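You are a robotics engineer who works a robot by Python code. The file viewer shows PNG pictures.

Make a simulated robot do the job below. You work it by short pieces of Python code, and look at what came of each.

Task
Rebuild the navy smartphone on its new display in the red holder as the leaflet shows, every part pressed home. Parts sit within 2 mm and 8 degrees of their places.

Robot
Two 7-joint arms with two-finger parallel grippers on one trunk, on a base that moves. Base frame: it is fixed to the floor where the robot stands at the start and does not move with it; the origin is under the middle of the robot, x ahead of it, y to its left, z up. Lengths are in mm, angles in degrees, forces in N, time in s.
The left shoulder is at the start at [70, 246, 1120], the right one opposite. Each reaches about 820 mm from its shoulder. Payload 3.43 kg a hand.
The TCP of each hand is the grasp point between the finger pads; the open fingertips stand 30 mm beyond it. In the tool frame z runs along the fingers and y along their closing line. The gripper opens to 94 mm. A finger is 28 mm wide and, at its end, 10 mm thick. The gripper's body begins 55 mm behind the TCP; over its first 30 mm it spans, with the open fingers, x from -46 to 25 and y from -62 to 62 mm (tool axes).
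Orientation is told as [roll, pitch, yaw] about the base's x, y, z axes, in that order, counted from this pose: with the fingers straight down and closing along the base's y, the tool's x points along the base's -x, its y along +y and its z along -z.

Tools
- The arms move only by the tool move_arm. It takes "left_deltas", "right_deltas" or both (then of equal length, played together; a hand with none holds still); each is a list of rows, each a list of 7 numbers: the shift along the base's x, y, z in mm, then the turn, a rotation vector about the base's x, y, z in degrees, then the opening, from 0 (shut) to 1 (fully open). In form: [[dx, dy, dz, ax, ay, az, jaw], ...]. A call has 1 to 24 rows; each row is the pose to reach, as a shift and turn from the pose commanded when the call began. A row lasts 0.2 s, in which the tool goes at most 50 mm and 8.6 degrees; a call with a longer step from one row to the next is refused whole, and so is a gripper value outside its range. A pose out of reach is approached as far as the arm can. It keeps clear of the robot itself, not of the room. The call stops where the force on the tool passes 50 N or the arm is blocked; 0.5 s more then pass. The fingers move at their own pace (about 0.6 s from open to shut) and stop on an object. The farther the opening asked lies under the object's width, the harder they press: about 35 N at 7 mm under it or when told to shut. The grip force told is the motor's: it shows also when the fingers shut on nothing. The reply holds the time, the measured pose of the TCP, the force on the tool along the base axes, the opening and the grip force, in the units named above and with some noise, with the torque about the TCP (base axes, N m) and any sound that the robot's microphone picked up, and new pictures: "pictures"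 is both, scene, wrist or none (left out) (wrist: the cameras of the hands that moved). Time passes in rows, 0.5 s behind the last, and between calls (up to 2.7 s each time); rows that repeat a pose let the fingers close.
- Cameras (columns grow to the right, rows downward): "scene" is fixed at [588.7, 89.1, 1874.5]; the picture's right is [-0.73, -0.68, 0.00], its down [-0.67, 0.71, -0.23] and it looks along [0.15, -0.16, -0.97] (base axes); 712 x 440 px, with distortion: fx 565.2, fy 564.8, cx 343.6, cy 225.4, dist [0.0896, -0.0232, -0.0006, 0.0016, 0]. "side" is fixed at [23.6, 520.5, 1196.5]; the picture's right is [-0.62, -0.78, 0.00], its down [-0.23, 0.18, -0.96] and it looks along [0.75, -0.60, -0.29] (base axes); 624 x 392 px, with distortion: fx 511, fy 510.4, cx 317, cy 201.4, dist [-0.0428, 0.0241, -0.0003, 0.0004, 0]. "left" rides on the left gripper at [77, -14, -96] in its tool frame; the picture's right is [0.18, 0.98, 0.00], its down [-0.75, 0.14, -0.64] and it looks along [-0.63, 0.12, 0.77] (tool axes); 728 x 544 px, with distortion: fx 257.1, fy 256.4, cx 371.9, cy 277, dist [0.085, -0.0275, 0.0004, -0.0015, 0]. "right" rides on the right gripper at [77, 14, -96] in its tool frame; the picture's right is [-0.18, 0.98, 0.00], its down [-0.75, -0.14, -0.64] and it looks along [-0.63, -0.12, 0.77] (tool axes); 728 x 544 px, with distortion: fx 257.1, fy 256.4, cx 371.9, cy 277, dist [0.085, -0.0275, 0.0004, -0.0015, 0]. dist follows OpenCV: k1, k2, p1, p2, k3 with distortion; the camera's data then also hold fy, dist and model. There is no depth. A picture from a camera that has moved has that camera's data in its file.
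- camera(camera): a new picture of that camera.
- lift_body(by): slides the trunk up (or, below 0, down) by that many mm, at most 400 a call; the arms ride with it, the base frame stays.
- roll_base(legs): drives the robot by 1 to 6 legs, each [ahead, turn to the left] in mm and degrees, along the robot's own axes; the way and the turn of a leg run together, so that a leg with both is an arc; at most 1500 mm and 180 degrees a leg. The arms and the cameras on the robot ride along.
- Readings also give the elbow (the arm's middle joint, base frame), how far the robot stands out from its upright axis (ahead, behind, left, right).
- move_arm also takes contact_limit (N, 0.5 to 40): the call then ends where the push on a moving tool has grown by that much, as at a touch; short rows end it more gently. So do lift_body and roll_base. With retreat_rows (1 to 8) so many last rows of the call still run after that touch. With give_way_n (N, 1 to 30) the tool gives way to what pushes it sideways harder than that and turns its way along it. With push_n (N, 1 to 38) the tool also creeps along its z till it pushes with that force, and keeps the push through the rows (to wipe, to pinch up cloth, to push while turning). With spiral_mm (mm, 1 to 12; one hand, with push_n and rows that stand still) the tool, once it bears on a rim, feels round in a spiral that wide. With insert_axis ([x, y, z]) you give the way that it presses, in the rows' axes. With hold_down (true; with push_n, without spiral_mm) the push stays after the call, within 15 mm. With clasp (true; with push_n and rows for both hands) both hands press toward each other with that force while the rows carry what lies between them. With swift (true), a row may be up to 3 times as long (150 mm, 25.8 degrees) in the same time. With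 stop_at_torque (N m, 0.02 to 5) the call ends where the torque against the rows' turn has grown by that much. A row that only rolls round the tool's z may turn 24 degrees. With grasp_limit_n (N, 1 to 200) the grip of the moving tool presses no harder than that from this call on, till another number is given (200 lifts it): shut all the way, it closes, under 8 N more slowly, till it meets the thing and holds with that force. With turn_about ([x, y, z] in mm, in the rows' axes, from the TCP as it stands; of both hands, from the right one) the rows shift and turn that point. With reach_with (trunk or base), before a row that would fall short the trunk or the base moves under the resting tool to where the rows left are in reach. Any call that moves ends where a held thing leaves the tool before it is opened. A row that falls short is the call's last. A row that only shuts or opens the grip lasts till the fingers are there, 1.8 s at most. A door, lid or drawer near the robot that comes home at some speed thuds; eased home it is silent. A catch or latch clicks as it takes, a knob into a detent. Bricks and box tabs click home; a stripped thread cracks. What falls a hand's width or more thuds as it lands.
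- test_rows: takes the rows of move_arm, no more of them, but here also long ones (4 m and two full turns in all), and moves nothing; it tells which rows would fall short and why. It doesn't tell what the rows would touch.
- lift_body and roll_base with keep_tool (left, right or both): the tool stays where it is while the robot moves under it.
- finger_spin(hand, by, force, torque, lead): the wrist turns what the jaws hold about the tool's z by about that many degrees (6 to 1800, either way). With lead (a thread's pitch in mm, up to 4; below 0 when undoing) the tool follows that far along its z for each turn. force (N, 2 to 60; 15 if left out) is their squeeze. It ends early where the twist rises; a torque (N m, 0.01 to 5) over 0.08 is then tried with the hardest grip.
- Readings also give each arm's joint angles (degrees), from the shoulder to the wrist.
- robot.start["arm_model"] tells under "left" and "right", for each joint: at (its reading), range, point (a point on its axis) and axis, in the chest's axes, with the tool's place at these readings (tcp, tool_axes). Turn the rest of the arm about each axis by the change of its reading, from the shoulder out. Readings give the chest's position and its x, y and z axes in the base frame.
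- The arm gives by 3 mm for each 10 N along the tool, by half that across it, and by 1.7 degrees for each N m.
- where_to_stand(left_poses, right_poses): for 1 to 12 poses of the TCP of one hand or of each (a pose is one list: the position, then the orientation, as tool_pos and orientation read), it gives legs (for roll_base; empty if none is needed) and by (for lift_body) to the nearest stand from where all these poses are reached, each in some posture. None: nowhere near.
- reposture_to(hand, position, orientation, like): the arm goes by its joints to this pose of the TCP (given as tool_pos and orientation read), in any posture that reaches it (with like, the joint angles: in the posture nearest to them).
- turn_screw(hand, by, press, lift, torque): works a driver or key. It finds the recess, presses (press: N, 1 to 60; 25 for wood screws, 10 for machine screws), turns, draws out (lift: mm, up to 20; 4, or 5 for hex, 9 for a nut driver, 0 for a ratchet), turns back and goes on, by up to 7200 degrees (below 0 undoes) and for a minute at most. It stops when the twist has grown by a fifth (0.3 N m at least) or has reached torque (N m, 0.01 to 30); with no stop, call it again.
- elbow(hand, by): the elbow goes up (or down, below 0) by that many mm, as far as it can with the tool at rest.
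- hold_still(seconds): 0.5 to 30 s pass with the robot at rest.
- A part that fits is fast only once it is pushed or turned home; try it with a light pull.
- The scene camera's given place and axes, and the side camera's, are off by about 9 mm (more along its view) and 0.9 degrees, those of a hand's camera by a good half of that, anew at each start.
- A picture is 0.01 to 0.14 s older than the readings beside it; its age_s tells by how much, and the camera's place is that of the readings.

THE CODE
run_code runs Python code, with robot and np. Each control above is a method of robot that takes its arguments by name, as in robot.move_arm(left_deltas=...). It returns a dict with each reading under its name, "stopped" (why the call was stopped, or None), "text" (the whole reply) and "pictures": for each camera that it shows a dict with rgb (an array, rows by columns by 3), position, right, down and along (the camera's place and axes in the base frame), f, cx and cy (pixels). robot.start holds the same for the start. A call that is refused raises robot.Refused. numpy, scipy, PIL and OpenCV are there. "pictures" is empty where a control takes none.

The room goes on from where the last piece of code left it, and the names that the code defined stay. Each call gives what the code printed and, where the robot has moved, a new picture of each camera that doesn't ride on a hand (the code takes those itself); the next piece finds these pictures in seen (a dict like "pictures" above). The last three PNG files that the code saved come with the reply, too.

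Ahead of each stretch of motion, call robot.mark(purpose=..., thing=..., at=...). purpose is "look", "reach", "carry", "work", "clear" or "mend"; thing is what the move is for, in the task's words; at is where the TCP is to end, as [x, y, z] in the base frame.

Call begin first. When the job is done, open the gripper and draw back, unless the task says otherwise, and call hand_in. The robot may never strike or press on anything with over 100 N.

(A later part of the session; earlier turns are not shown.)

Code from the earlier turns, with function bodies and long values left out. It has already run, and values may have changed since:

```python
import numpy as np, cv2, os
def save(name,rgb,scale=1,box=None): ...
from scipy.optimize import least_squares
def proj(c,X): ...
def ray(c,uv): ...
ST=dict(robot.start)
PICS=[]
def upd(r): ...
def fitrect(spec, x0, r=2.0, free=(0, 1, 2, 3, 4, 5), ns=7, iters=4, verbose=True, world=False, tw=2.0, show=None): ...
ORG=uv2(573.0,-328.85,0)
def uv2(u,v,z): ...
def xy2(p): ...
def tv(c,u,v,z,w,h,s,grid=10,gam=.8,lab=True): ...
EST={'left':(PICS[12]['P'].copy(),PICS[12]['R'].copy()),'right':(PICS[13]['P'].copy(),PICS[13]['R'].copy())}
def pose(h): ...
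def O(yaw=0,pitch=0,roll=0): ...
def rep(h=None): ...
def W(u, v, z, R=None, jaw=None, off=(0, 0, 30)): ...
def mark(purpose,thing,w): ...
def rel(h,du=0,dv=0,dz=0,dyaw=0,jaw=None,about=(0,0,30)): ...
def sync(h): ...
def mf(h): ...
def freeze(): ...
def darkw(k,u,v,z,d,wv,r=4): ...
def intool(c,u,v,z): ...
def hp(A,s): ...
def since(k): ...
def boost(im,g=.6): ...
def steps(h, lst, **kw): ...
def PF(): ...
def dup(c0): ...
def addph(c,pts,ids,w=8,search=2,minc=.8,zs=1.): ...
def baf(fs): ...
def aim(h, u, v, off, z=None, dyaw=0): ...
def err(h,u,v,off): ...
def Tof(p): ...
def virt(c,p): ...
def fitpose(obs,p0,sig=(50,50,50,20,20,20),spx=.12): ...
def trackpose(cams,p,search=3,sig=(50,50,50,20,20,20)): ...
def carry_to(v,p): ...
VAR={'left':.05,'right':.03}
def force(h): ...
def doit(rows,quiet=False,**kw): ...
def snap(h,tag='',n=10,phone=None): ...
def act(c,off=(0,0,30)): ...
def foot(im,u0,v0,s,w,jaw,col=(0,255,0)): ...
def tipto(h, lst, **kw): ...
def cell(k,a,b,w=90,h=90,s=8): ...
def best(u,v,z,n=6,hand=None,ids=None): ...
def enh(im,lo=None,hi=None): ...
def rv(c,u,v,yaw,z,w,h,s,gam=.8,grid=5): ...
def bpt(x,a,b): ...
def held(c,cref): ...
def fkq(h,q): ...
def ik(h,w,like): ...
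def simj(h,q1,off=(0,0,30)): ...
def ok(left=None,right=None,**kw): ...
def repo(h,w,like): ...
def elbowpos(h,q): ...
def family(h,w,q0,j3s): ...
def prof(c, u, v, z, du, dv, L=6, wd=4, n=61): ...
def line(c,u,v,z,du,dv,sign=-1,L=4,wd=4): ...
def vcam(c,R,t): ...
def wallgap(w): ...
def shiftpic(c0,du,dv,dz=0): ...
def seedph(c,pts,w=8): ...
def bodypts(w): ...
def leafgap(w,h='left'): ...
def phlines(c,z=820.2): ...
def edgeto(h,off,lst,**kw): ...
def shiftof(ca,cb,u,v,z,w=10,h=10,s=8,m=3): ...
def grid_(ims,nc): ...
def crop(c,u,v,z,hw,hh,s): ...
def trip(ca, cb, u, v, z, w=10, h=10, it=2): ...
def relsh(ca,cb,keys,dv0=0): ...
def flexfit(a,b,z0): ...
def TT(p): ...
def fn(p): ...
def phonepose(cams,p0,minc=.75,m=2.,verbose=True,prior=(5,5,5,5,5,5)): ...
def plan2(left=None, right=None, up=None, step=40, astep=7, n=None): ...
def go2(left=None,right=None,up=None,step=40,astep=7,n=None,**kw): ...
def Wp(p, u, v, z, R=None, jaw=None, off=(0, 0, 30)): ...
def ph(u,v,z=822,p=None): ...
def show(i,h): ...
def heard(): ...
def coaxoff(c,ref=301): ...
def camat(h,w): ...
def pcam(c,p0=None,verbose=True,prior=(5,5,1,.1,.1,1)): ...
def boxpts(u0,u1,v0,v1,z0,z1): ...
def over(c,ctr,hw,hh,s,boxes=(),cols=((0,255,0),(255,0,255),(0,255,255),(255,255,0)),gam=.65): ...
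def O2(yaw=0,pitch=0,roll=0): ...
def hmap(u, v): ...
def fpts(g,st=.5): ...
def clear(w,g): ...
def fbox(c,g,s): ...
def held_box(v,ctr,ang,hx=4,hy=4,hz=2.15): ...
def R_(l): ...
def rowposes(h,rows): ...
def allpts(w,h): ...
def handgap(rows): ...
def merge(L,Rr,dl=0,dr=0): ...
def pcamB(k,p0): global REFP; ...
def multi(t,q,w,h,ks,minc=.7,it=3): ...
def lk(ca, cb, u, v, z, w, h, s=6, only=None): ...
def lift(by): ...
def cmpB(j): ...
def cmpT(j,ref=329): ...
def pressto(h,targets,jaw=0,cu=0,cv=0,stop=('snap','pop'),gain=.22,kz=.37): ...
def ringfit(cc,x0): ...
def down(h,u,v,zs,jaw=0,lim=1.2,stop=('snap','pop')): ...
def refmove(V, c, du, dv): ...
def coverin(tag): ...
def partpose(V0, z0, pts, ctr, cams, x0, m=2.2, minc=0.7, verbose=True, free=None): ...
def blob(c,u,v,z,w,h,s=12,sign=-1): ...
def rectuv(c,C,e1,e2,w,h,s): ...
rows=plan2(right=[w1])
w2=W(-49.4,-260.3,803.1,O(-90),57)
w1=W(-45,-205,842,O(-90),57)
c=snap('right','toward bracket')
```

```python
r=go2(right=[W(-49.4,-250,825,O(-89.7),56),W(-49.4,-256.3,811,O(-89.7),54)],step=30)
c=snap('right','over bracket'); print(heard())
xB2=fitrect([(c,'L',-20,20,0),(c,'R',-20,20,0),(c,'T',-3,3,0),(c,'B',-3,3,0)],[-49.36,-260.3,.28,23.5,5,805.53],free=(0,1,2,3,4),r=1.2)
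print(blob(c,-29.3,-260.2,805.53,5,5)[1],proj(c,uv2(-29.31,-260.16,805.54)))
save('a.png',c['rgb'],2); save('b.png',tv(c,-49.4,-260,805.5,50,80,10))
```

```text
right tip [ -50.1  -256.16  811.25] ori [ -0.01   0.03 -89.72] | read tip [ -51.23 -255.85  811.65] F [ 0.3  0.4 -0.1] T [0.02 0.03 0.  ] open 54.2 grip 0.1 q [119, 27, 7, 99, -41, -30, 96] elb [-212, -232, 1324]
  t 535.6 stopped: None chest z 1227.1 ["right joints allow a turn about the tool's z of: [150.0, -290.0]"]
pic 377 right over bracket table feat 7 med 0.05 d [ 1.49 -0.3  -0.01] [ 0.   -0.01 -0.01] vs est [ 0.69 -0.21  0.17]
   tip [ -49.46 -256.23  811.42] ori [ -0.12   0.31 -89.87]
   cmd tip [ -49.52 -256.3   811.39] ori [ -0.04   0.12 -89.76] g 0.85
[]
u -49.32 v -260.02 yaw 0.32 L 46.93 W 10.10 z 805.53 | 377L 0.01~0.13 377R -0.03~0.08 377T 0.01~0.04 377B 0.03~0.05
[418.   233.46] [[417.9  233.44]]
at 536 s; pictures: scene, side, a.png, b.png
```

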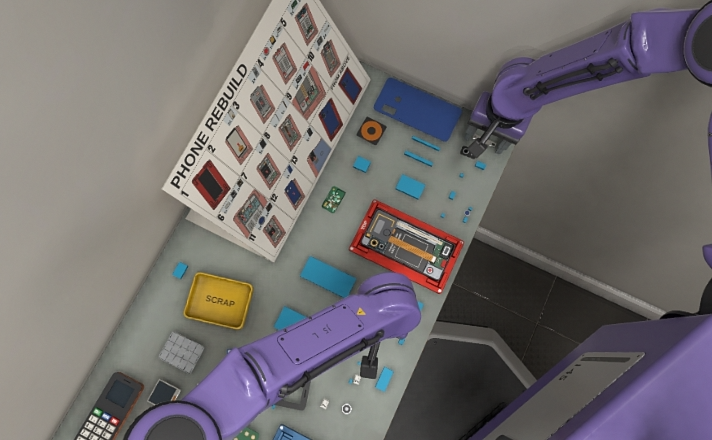

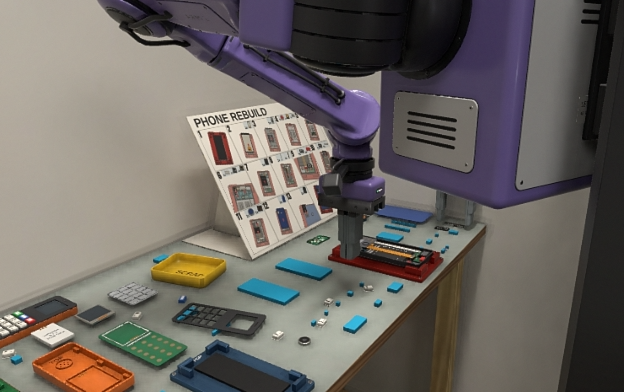

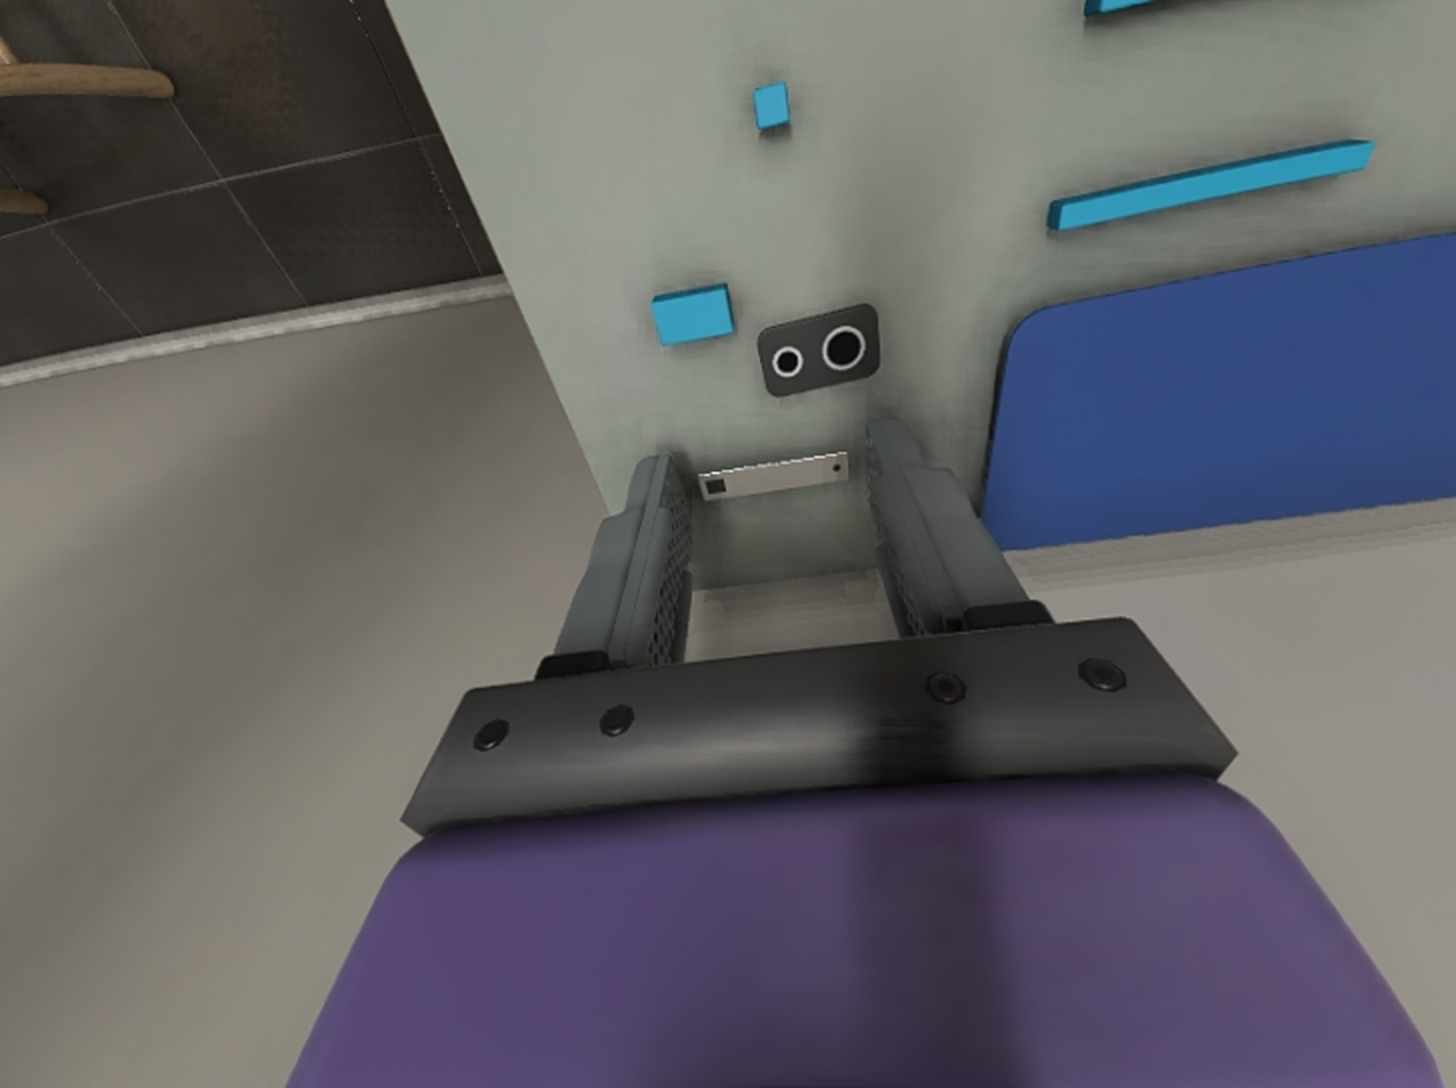

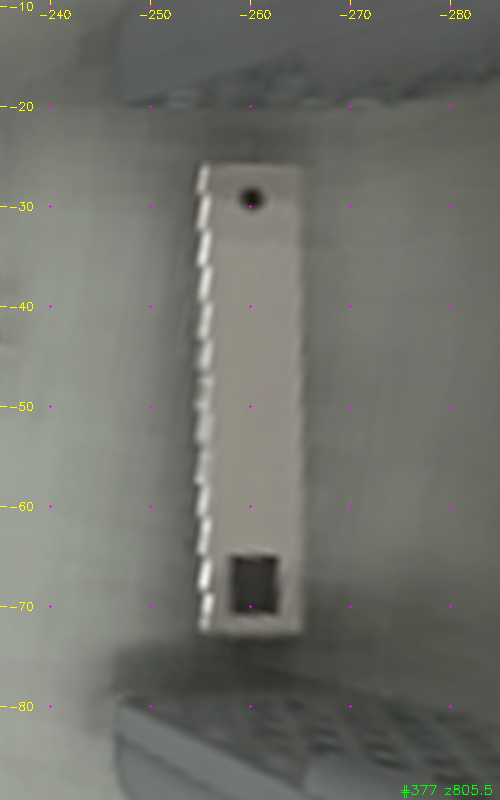

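```python
tipto('right',[(-49.5,-257,806.5,52),(-49.5,-257.3,803.6,51),(-49.5,-257.3,803.0,51)],quiet=True); rep('right')
c=snap('right','around bracket'); print(heard())
xB2=fitrect([(c,'L',-20,20,0),(c,'R',-20,20,0),(c,'T',-3,3,0),(c,'B',-3,3,0)],[-49.36,-260.3,.28,23.5,5,805.53],free=(0,1,2,3,4),r=1.0)
save('b.png',tv(c,-49.4,-260,805.5,50,80,10))
```

```text
right tip [ -49.61 -257.39  803.06] ori [ -0.04   0.1  -89.76] | read tip [ -50.72 -258.29  803.65] F [0.1 0.4 0.1] T [-0.   -0.01 -0.01] open 51.3 grip 0.0 q [117, 27, 7, 98, -41, -28, 96] elb [-207, -229, 1322]
  t 536.5 stopped: None chest z 1227.1 ["right joints allow a turn about the tool's z of: [150.0, -290.0]"]
pic 378 right around bracket table feat 6 med 0.03 d [ 1.25  0.76 -0.33] [ 0.01 -0.01 -0.01] vs est [ 0.32 -0.02 -0.03]
   tip [ -49.27 -257.47  803.03] ori [ -0.02  -0.03 -89.82]
   cmd tip [ -49.45 -257.42  803.04] ori [ -0.04   0.06 -89.78] g 0.47
[]
u -49.35 v -260.01 yaw 0.25 L 46.92 W 10.28 z 805.53 | 378L -0.01~0.07 378R -0.02~0.09 378T -0.01~0.04 378B -0.01~0.04
at 536 s; pictures: scene, side, b.png
```

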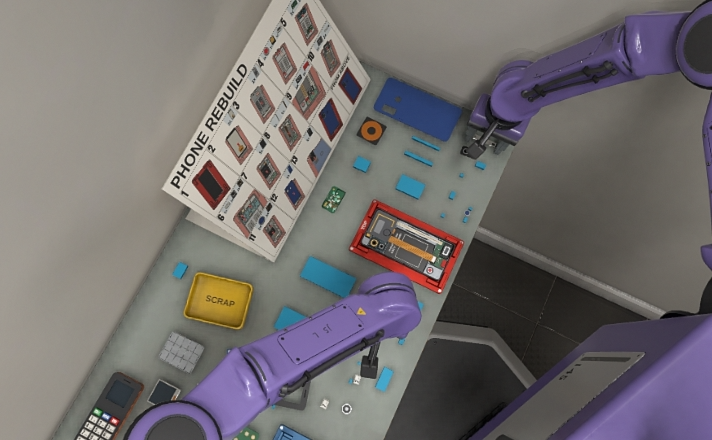

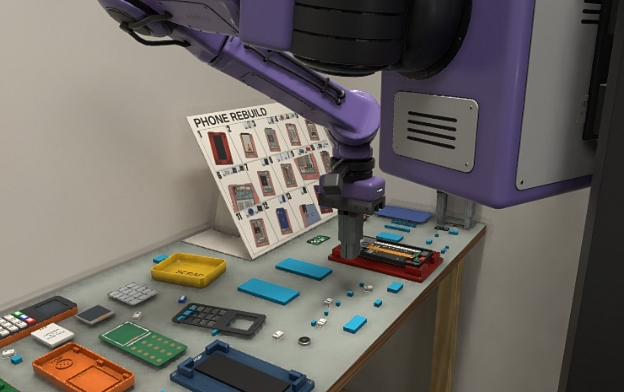

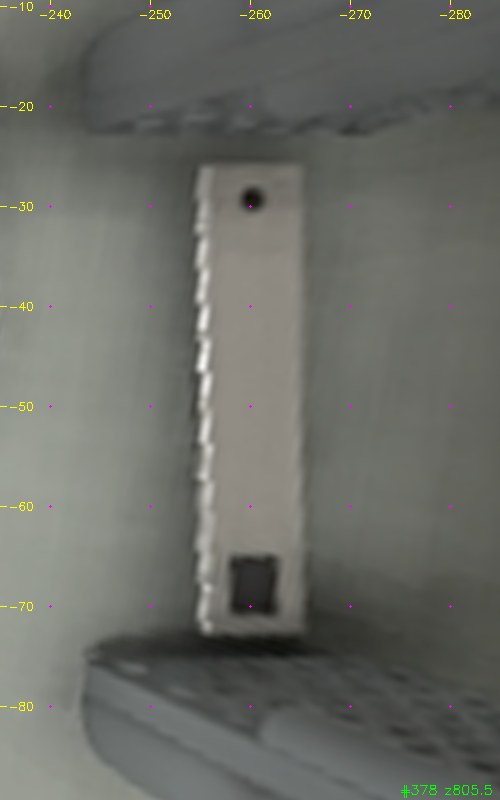

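```python
steps('right',[(-.3,0,0,0)]*2,quiet=True,grasp_limit_n=8); rep('right')
if ST['right_grip_force']<3:
    steps('right',[(0,0,0,0)]*2,quiet=True); rep('right')
c=snap('right','bracket pinched'); cBR=c
xB3=fitrect([(c,'L',-20,20,0),(c,'R',-20,20,0)],[-49.36,-260.3,.28,23.5,5,805.53],free=(1,2,4),r=1.0)
_,p1=blob(c,-29.3,-260.2,805.53,5,5); _,p2=blob(c,-67.8,-260.2,805.53,8,7)
def onz(c,px,z): d=ray(c,px); d=d[0] if np.ndim(d)>1 else d; return xy2(c['position']+d*(z-c['position'][2])/d[2])
print(onz(c,p1,805.53),onz(c,p2,805.53))
save('b.png',tv(c,-49.4,-260,805.5,50,80,10))
```

```text
right tip [ -49.77 -257.44  803.07] ori [ -0.04   0.06 -89.78] | read tip [ -50.34 -257.81  803.5 ] F [-1.8  1.   0.1] T [0.03 0.04 0.04] open 46.0 grip 9.9 q [117, 27, 7, 98, -41, -28, 96] elb [-202, -233, 1320]
  t 537.4 stopped: None chest z 1227.1 ["right joints allow a turn about the tool's z of: [150.0, -290.0]"]
pic 379 right bracket pinched table feat 6 med 0.06 d [ 0.89  0.52 -0.39] [ 0.   -0.01 -0.01] vs est [ 0.42  0.16 -0.28]
   tip [ -49.35 -257.31  802.79] ori [ -0.04  -0.   -89.85]
   cmd tip [ -49.71 -257.44  803.04] ori [ -0.04   0.06 -89.78] g 0.08
u -49.36 v -260.11 yaw 0.07 L 47.00 W 10.25 z 805.53 | 379L -0.01~0.12 379R -0.00~0.09
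[ -29.09 -260.4   805.53] [ -68.12 -260.4   805.53]
at 537 s; pictures: scene, side, b.png
```

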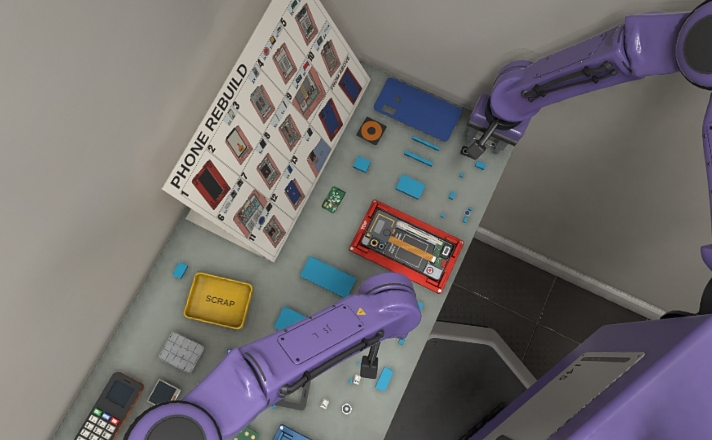

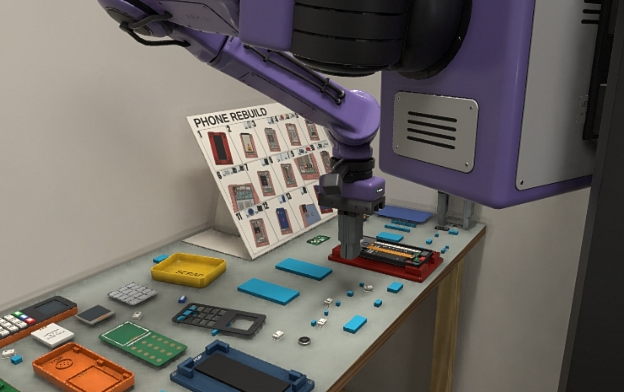

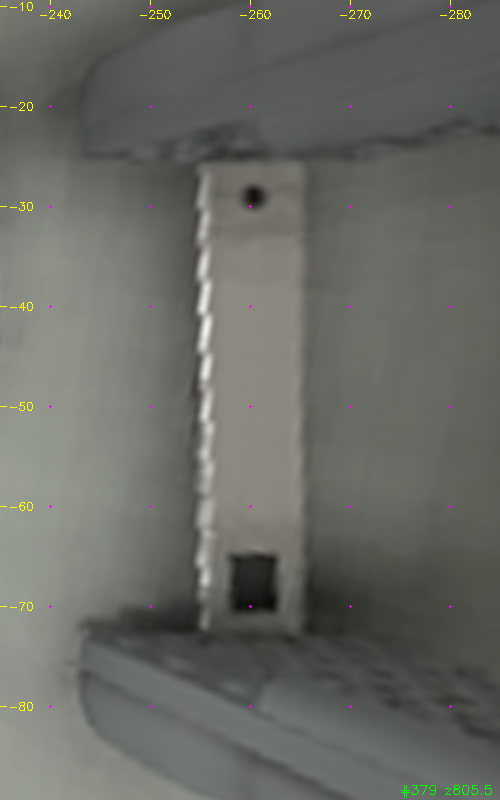

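```python
PEG=intool(cBR,-50.6,-260.45,800.9); BRC=intool(cBR,-49.2,-260.45,805.53); print(PEG,BRC)
wa=W(-49.5,-232,838,O(-87),0); wb=W(-55.3,-12,838,O(-.3),0,off=PEG)
rows=plan2(right=[wa,wb],up={'right':14},astep=8); print(len(rows['right_deltas']),handgap(rows))
print([round(float(xy2(bodypts(w))[:,1].min())) for w in rowposes('right',rows)]); t=robot.test_rows(**rows)['text']; print(t)
print([xy2(w[0]+w[1]@PEG).round().tolist() for w in rowposes('right',rows)])
```

```text
[-3.13 -1.26 31.89] [-3.14  0.14 27.26]
17 [266, 266, 266, 256, 232, 211, 190, 172, 157, 144, 134, 127, 109, 89, 72, 58, 52]
[-306, -306, -306, -297, -277, -265, -252, -238, -222, -206, -188, -168, -148, -126, -102, -81, -73]
every row is in reach
[[-51.0, -261.0, 807.0], [-51.0, -261.0, 813.0], [-51.0, -261.0, 815.0], [-51.0, -252.0, 823.0], [-51.0, -229.0, 836.0], [-51.0, -210.0, 836.0], [-51.0, -191.0, 836.0], [-52.0, -172.0, 837.0], [-52.0, -152.0, 837.0], [-52.0, -133.0, 837.0], [-53.0, -114.0, 837.0], [-53.0, -94.0, 837.0], [-54.0, -75.0, 837.0], [-54.0, -55.0, 838.0], [-55.0, -36.0, 838.0], [-55.0, -18.0, 838.0], [-55.0, -12.0, 838.0]]
at 537 s; pictures: scene, side
```

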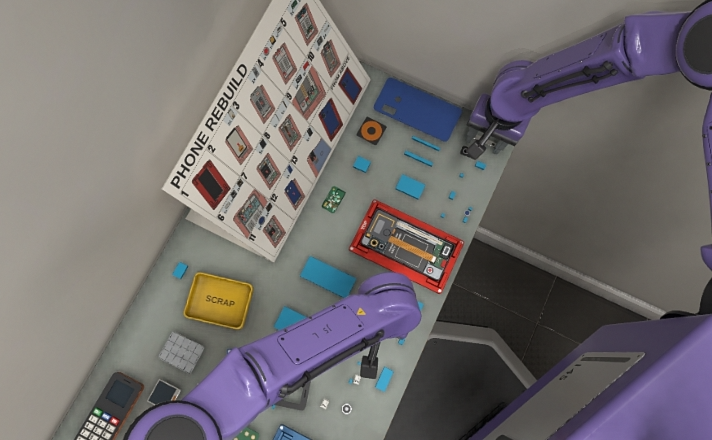

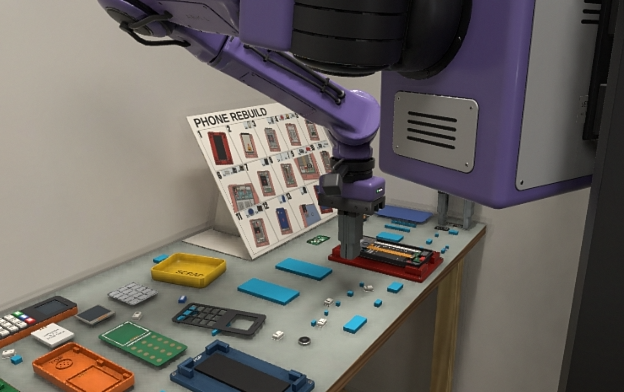

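```python
mark('carry','metal bracket',W(-55.3,-12,823,O(-.3),0,off=PEG))
r=doit(rows); print(heard())
c=snap('right','bracket over fence'); print('peg',act(c,PEG))
H=held(c,cBR); print(onz(cBR,blob(H,-29.1,-260.4,805.53,5,5)[1],805.53),onz(cBR,blob(H,-68,-260.4,805.53,8,7)[1],805.53))
save('a.png',c['rgb'],2); save('b.png',tv(c,-55,-10,821.3,80,60,12))
```

```text
right tip [-58.78 -10.12 840.33] ori [-0.04 -0.   -0.29] | read tip [-58.97  -9.91 840.58] F [ 0.  -0.2 -0.6] T [0.   0.   0.02] open 46.0 grip 10.1 q [124, 2, 26, 123, -72, -26, 73] elb [-140, -119, 1365]
  t 541.3 stopped: None chest z 1226.2 ["right joints allow a turn about the tool's z of: [150.0, -250.0]"]
[]
pic 380 right bracket over fence table feat 8 med 0.14 d [ 0.18 -0.72 -0.55] [ 0.02  0.   -0.11] vs est [ 0.23 -0.63 -0.4 ]
   tip [-58.53 -10.88 839.93] ori [-0.3  -0.03 -0.38]
   cmd tip [-58.56 -10.75 839.95] ori [-0.12 -0.01 -0.32] g 0.94
peg [-55.41 -12.17 838.05]
[ -29.08 -260.38  805.53] [ -67.9  -260.3   805.53]
at 541 s; pictures: scene, side, a.png, b.png
```

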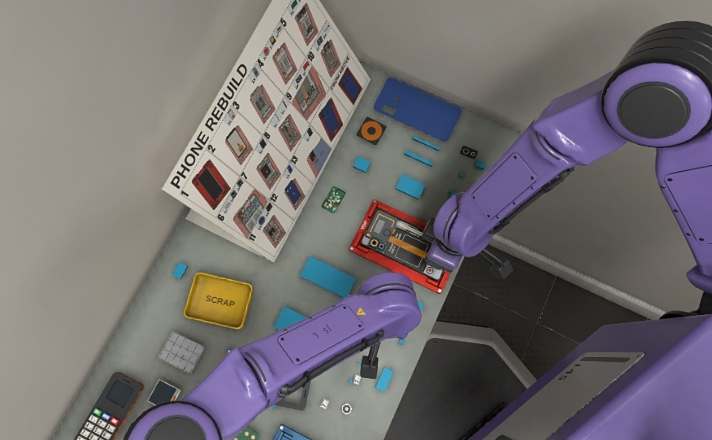

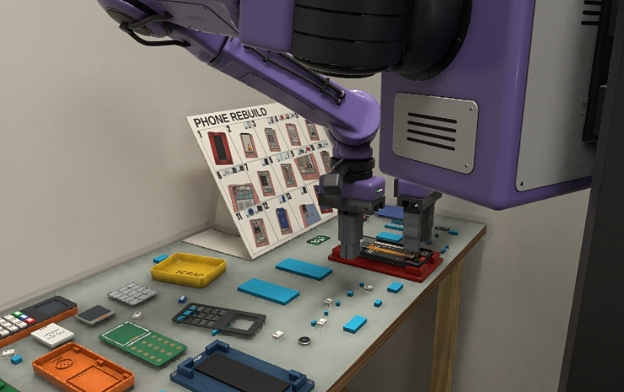

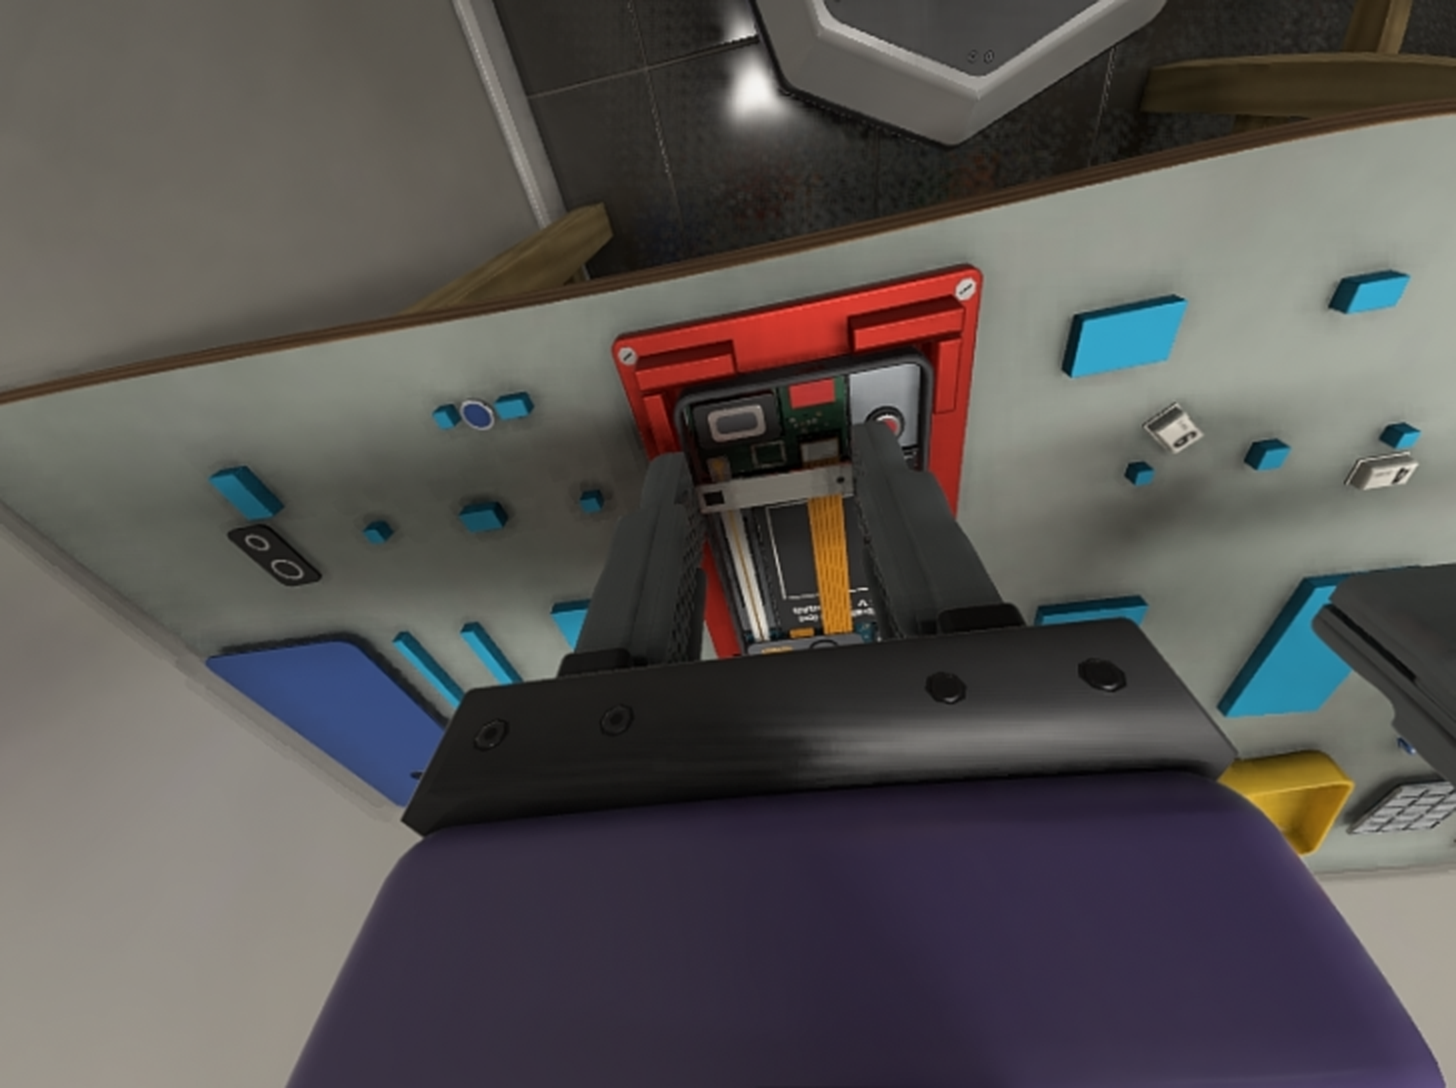

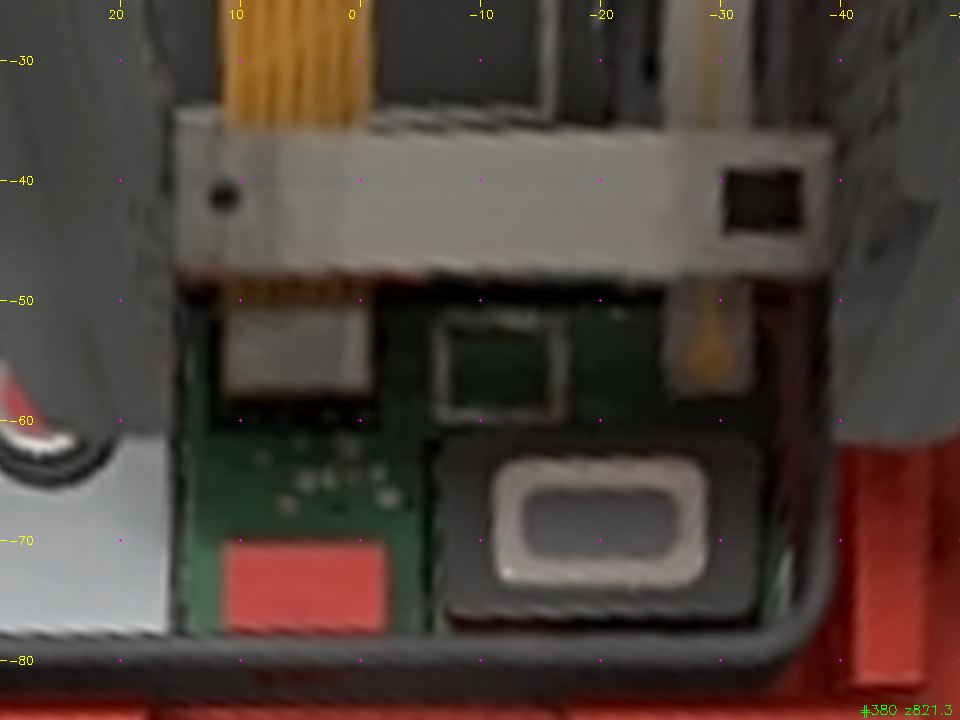

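```python
for k in (380,364):
    c_=PICS[k]
    for z in (821.3,):
        a=line(c_,-59.6,-11.8,z,1,0,sign=1,L=1.8,wd=6); b=line(c_,-51.4,-11.8,z,1,0,sign=1,L=1.6,wd=6); e=line(c_,-55.5,-6.8,z,0,1,sign=1,L=2,wd=5); d=line(c_,-55.5,-16.9,z,0,1,sign=1,L=2,wd=5)
        print(k,z,a[0],b[0],e[1],d[1],'ctr',round((a[0]+b[0])/2,2),round((e[1]+d[1])/2,2), xy2(c_['position']).round(0))
print('comps',trip(PICS[380],PICS[364],-65.2,2.5,820.2,12,7))
print('fence',trip(PICS[380],PICS[364],-55.6,-11.6,821.3,13,11))
print('speaker ring',trip(PICS[380],PICS[364],-70,-14,824.1,8,13))
print('seal',trip(PICS[380],PICS[364],-72,4.5,824,17,5))
print('flex',trip(PICS[380],PICS[364],-55.5,4.8,823.8,15,9))
for k in (350,351,352,353,355,357,359): print(k,end=' '); print(trip(PICS[380],PICS[k],-65.2,2.5,820.2,12,7))
save('b.png',np.hstack([tv(380,-58,-10,821.3,36,30,24,gam=.6),tv(364,-58,-10,821.3,36,30,24,gam=.6)]))
```

```text
380 821.3 -59.66 -51.48 -6.8 -16.71 ctr -55.57 -11.76 [-141.   -3.  975.]
364 821.3 -59.46 -51.35 -6.75 -16.99 ctr -55.41 -11.87 [-84.  61. 978.]
comps ([-64.77, 2.16, 820.28], 0.77, 0.4)
fence ([-55.03, -11.91, 821.02], 0.42, 0.3)
speaker ring ([-69.76, -14.28, 824.43], 0.94, 0.3)
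seal ([-71.71, 4.21, 824.19], 0.92, 0.3)
flex ([-55.37, 4.66, 823.91], 0.73, 0.2)
350 ([-64.49, 1.15, 817.44], 0.24, 1.2)
351 ([-57.82, 4.14, 806.04], 0.35, 0.7)
352 ([-65.65, 2.99, 821.5], 0.49, 0.4)
353 ([-66.81, 2.34, 823.43], 0.76, 0.0)
355 ([-64.9, 2.02, 820.69], 0.7, 0.5)
357 ([-64.9, 2.02, 820.73], 0.7, 0.6)
359 ([-64.88, 1.98, 820.68], 0.69, 0.6)
at 541 s; pictures: b.png
```

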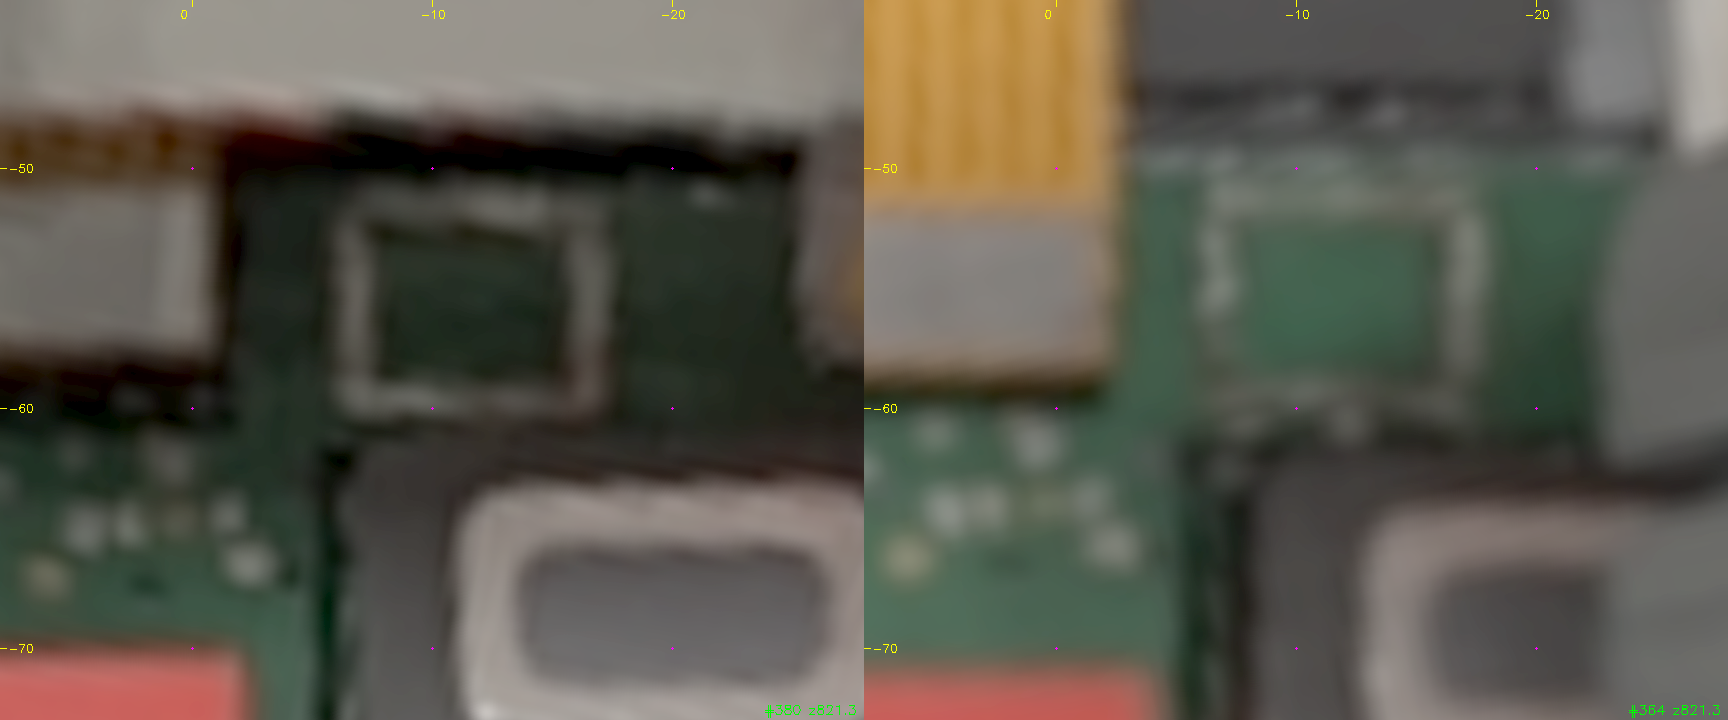

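```python
def reloc(c,cref,pts,m=2,verbose=True):
    # shift of camera c (3 values) so that the patches fall where cref shows them
    v=dict(c)
    for it in range(3):
        ob=[]
        for q in pts:
            s=shiftof(cref,v,*q,m=m)
            if s[2]>.8 and max(abs(s[0]),abs(s[1]))<m-.05: ob.append((uv2(*q[:3]),proj(v,uv2(q[0]+s[0],q[1]+s[1],q[2]))[0]))
        def f(d): w=dict(v); w['position']=v['position']+d; return np.r_[np.concatenate([proj(w,X)[0]-p for X,p in ob])/.2,d/[3,3,.6]]
        s=least_squares(f,np.zeros(3),loss='soft_l1'); v['position']=v['position']+s.x; v['P']=v['P']+s.x
    if verbose: print('reloc',xy2(v['P']-c['P']+ORG).round(2),'n',len(ob),'rms %.2f'%(np.std(s.fun[:-3])*.2))
    return v
BOT=[(-70,-14,824.4,8,13),(-70,-26,824.4,8,13),(-72,9,824.2,8,6),(-72,-1,824.2,8,6),(-65,2.2,820.3,12,7),(-78,16,822,8,6),(-78,-111,803,16,16),(-78,-96,807,14,10)]
c380=PICS[380]; EST['right']=(c380['P'].copy(),c380['R'].copy()); VAR['right']=.1
t=act(c380); pg=act(c380,PEG); d=np.array([-55.55,-11.76])-pg[:2]
tipto('right',[(t[0]+d[0],t[1]+d[1],z,0) for z in (835,830,827.2,826.6)],quiet=True); rep('right')
c=snap('right','bracket low'); v=reloc(c,c380,BOT); print('tip',act(v),'peg',act(v,PEG))
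save('b.png',tv(v,-58,-10,act(v,BRC)[2],80,50,12))
```

```text
right tip [-58.7  -10.35 826.62] ori [-0.29 -0.03 -0.38] | read tip [-58.92  -9.23 826.76] F [ 0.1  0.6 -0.1] T [ 0.01 -0.   -0.03] open 46.0 grip 9.7 q [122, 0, 24, 121, -75, -24, 75] elb [-131, -112, 1357]
  t 542.4 stopped: None chest z 1226.2 ["right joints allow a turn about the tool's z of: [140.0, -250.0]"]
pic 381 right bracket low table feat 6 med 0.13 d [ 0.41 -1.02 -0.08] [ 0.02 -0.01 -0.03] vs est [ 0.28 -0.15 -0.12]
   tip [-58.46 -10.48 826.49] ori [-0.25  0.04 -0.38]
   cmd tip [-58.58 -10.42 826.55] ori [-0.28 -0.01 -0.38] g 0.49
reloc [ 0.06  0.03 -0.14] n 8 rms 0.06
tip [-58.4  -10.45 826.35] peg [-55.27 -11.74 824.46]
at 542 s; pictures: scene, side, b.png
```

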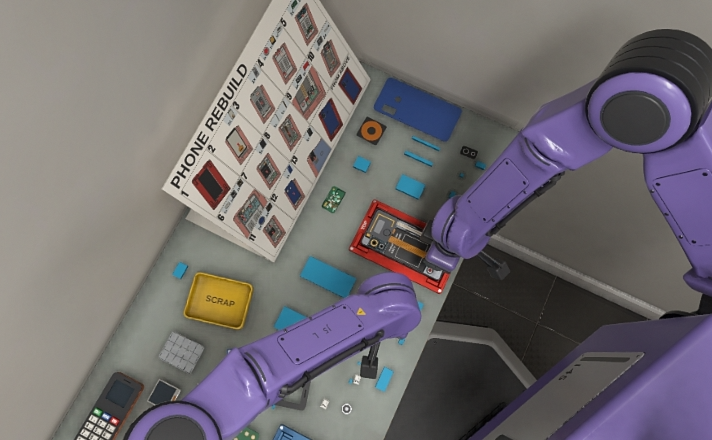

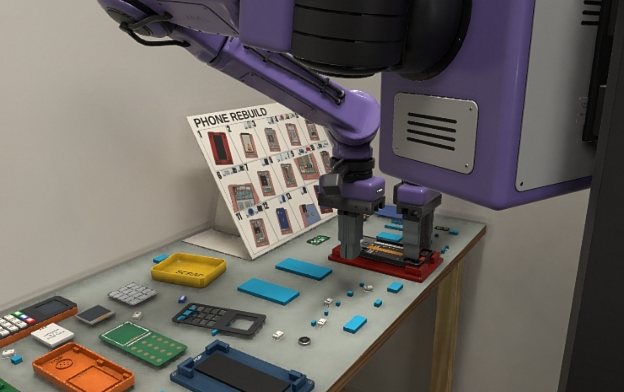

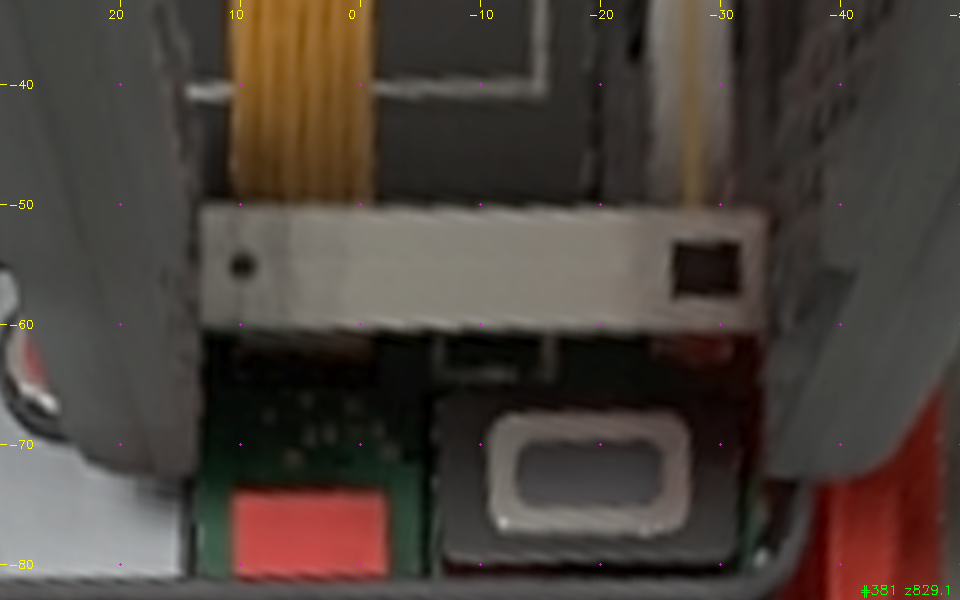

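```python
mark('clear','metal bracket',rel('right',0,0,0))
steps('right',[(-.2,0,-.35,0),(-.2,0,-.35,50.5),(-.2,0,-.35,50.5),(-.2,0,-.35,50.5)],quiet=True); rep('right'); print(mf('right'),heard())
c=snap('right','bracket let go'); v=reloc(c,c380,BOT); print('tip',act(v),'peg',act(v,PEG))
for z in (824.5,825.8,827):
    a=onz(v,blob(v,-55.3,9.8,z,5,5)[1],z); b=onz(v,blob(v,-55.5,-29,z,7,8)[1],z); print(z,a,b,np.linalg.norm(a-b).round(2))
save('b.png',tv(v,-58,-10,825.8,80,50,12))
```

```text
right tip [-58.74 -10.37 826.24] ori [-0.28 -0.01 -0.37] | read tip [-58.19  -9.42 826.8 ] F [ 0.3  0.4 -0.2] T [ 0.04 -0.03  0.  ] open 50.8 grip 0.1 q [122, 0, 24, 121, -75, -24, 75] elb [-132, -113, 1357]
  t 543.5 stopped: None chest z 1226.2 ["right joints allow a turn about the tool's z of: [140.0, -250.0]"]
[-0.06  0.21  0.04] []
pic 382 right bracket let go table feat 5 med 0.10 d [ 0.07 -0.93 -0.49] [-0.01  0.   -0.08] vs est [ 0.56 -0.16 -0.17]
   tip [-58.19 -10.53 826.07] ori [-0.28  0.02 -0.4 ]
   cmd tip [-58.56 -10.42 826.18] ori [-0.28  0.   -0.38] g 0.33
reloc [-0.03  0.06  0.  ] n 8 rms 0.05
tip [-58.23 -10.48 826.07] peg [-55.1  -11.76 824.18]
824.5 [-54.13   9.93 824.5 ] [-54.46 -29.24 824.5 ] 39.18
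825.8 [-54.95   9.82 825.8 ] [-55.28 -28.99 825.8 ] 38.8
827 [-55.72   9.71 827.  ] [-56.04 -28.75 827.  ] 38.46
at 544 s; pictures: scene, side, b.png
```

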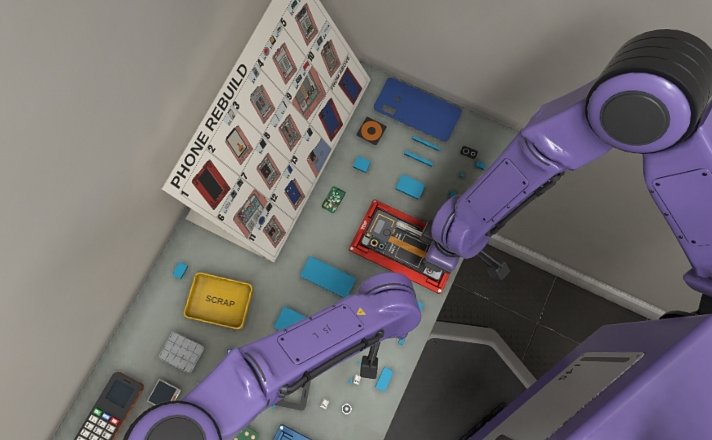

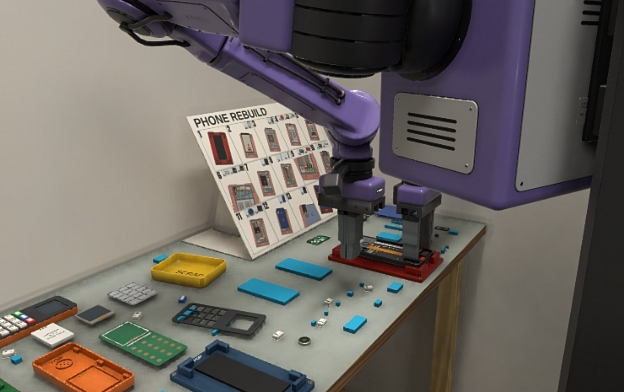

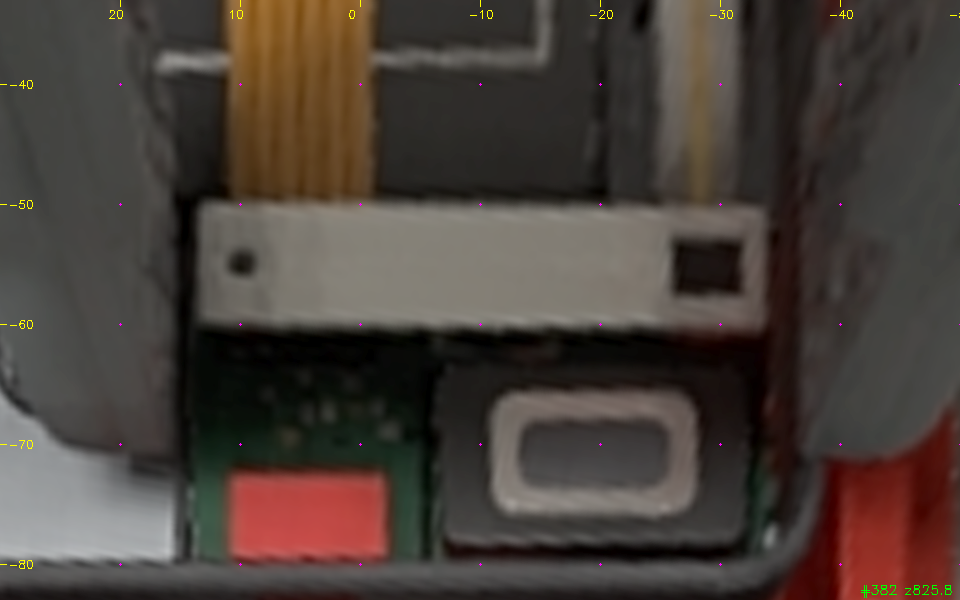

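```python
EST['right']=(v['P'].copy(),v['R'].copy()); VAR['right']=.15
mark('work','metal bracket',W(-47.6,-12,823.6))
t=act(v)
tipto('right',[(t[0],t[1],829,50.5),(t[0],t[1],831,50.5),(-52,-11.5,831.5,16),(-47.6,-12.1,831,0),(-47.6,-12.1,829,0)]+[(-47.6,-12.1,827.3,0)]*3,quiet=True,grasp_limit_n=30); rep('right'); print(mf('right'),heard())
c=snap('right','bracket pre-press'); v=reloc(c,c380,BOT); print('tip',act(v))
save('b.png',tv(v,-58,-10,825.8,80,50,12))
```

```text
right tip [-47.71 -11.98 827.34] ori [-0.29  0.03 -0.39] | read tip [-48.4  -11.21 827.6 ] F [ 0.7 -0.4  1. ] T [ 0.01  0.03 -0.02] open 0.0 grip 26.9 q [121, 2, 26, 119, -72, -27, 72] elb [-131, -120, 1354]
  t 545.7 stopped: None chest z 1226.3 ["right joints allow a turn about the tool's z of: [150.0, -250.0]"]
[-0.02 -0.07 -0.02] []
pic 383 right bracket pre-press PHONE feat 3 med 0.21 d [ 0.23 -0.55  0.1 ] [ 0.   -0.01  0.04] vs est [-0.25  0.18  0.06]
   tip [-47.98 -11.85 827.4 ] ori [-0.37  0.08 -0.27]
   cmd tip [-47.91 -11.85 827.39] ori [-0.31  0.04 -0.35] g 0.80
reloc [-0.23  0.35 -0.4 ] n 8 rms 0.20
tip [-48.21 -11.5  827.  ]
at 546 s; pictures: scene, side, b.png
```

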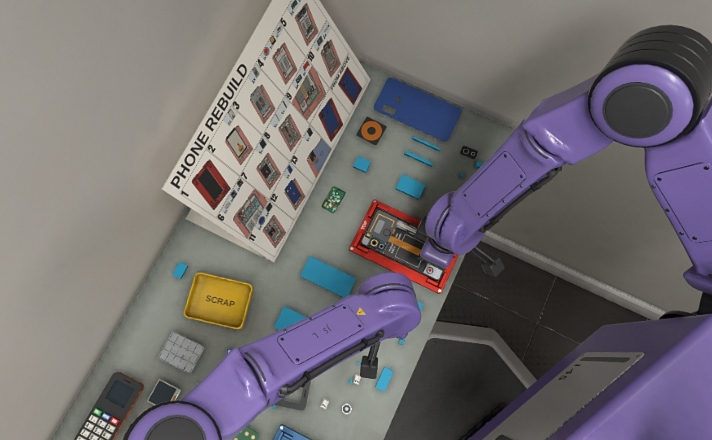

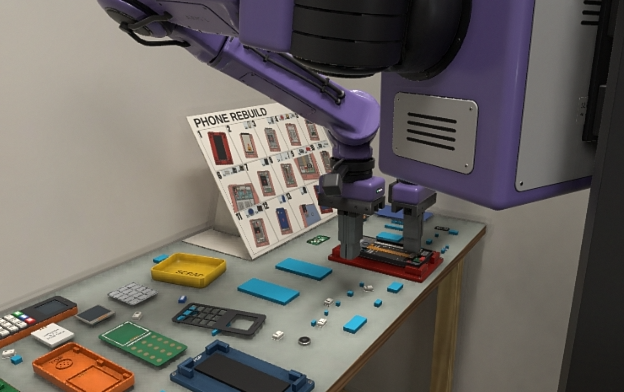

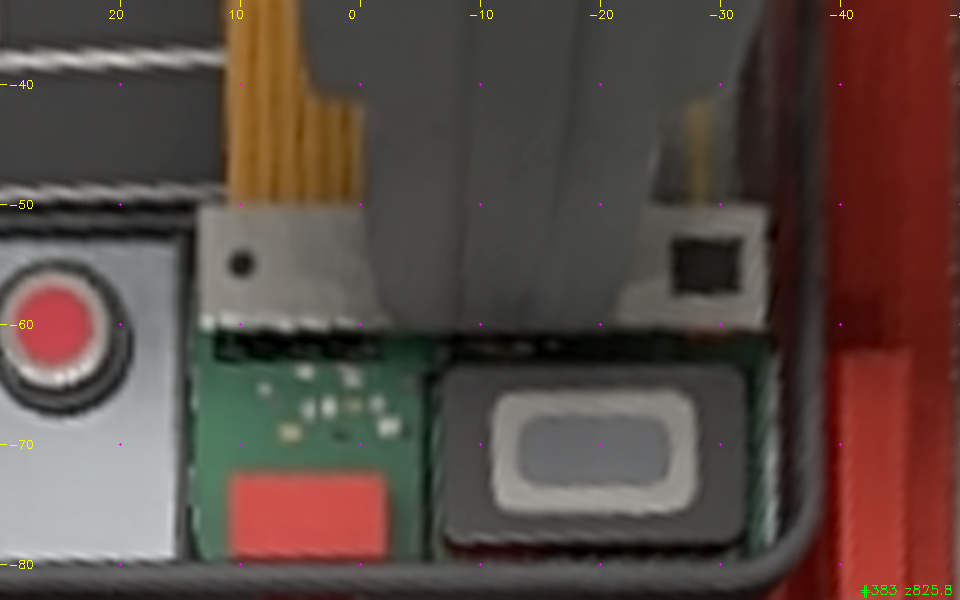

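```python
t=xy2(pose('right')[0]+pose('right')[1]@[0,0,30])
down('right',t[0],t[1],[825.6,824.8,824.2])
if not heard(): hs=pressto('right',(2.5,3.3,4.2),0)
show(-1,'right')
c=snap('right','bracket pressed'); v=reloc(c,c380,BOT); print('tip',act(v))
for z in (824.5,825.2,825.8):
    a=onz(v,blob(v,-55.3,9.8,z,5,5)[1],z); b=onz(v,blob(v,-55.5,-29,z,7,8)[1],z); print(z,a,b,np.linalg.norm(a-b).round(2))
save('b.png',tv(v,-58,-10,824.7,80,50,12))
```

```text
825.6 tip [-47.94 -11.81 825.66] ori [-0.32  0.05 -0.35] [-0.31  0.49  0.09] []
824.8 tip [-47.97 -11.77 824.79] ori [-0.32  0.05 -0.35] [-0.33  0.03  1.51] []
2.5 tip [-48.09 -11.7  824.47] ori [-0.32  0.06 -0.34] [1.02 0.78 0.66] ['heard: snap']
-1 548.1 tip [-49.2 -11.4 825.2] cnr [-63.3 -21.3 825.3] [-0.3   0.1  -0.26] F [-0.3  0.7  1.3] mean [1.02 0.78 0.66] T [ 0.02  0.   -0.03] 0.0 None ['heard: snap']
pic 384 right bracket pressed PHONE feat 3 med 0.26 d [ 0.78 -0.97  0.15] [ 0.   -0.01  0.05] vs est [-0.37 -0.62  0.42]
   tip [-48.48 -12.31 824.89] ori [-0.3   0.12 -0.27]
   cmd tip [-48.27 -11.99 824.66] ori [-0.31  0.08 -0.32] g 0.46
reloc [-0.1   0.35 -0.34] n 8 rms 0.24
tip [-48.59 -11.96 824.55]
824.5 [-55.14   9.97 824.5 ] [-55.18 -28.68 824.5 ] 38.65
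825.2 [-55.53   9.9  825.2 ] [-55.57 -28.55 825.2 ] 38.45
825.8 [-55.87   9.83 825.8 ] [-55.91 -28.44 825.8 ] 38.27
at 548 s; pictures: scene, side, b.png
```

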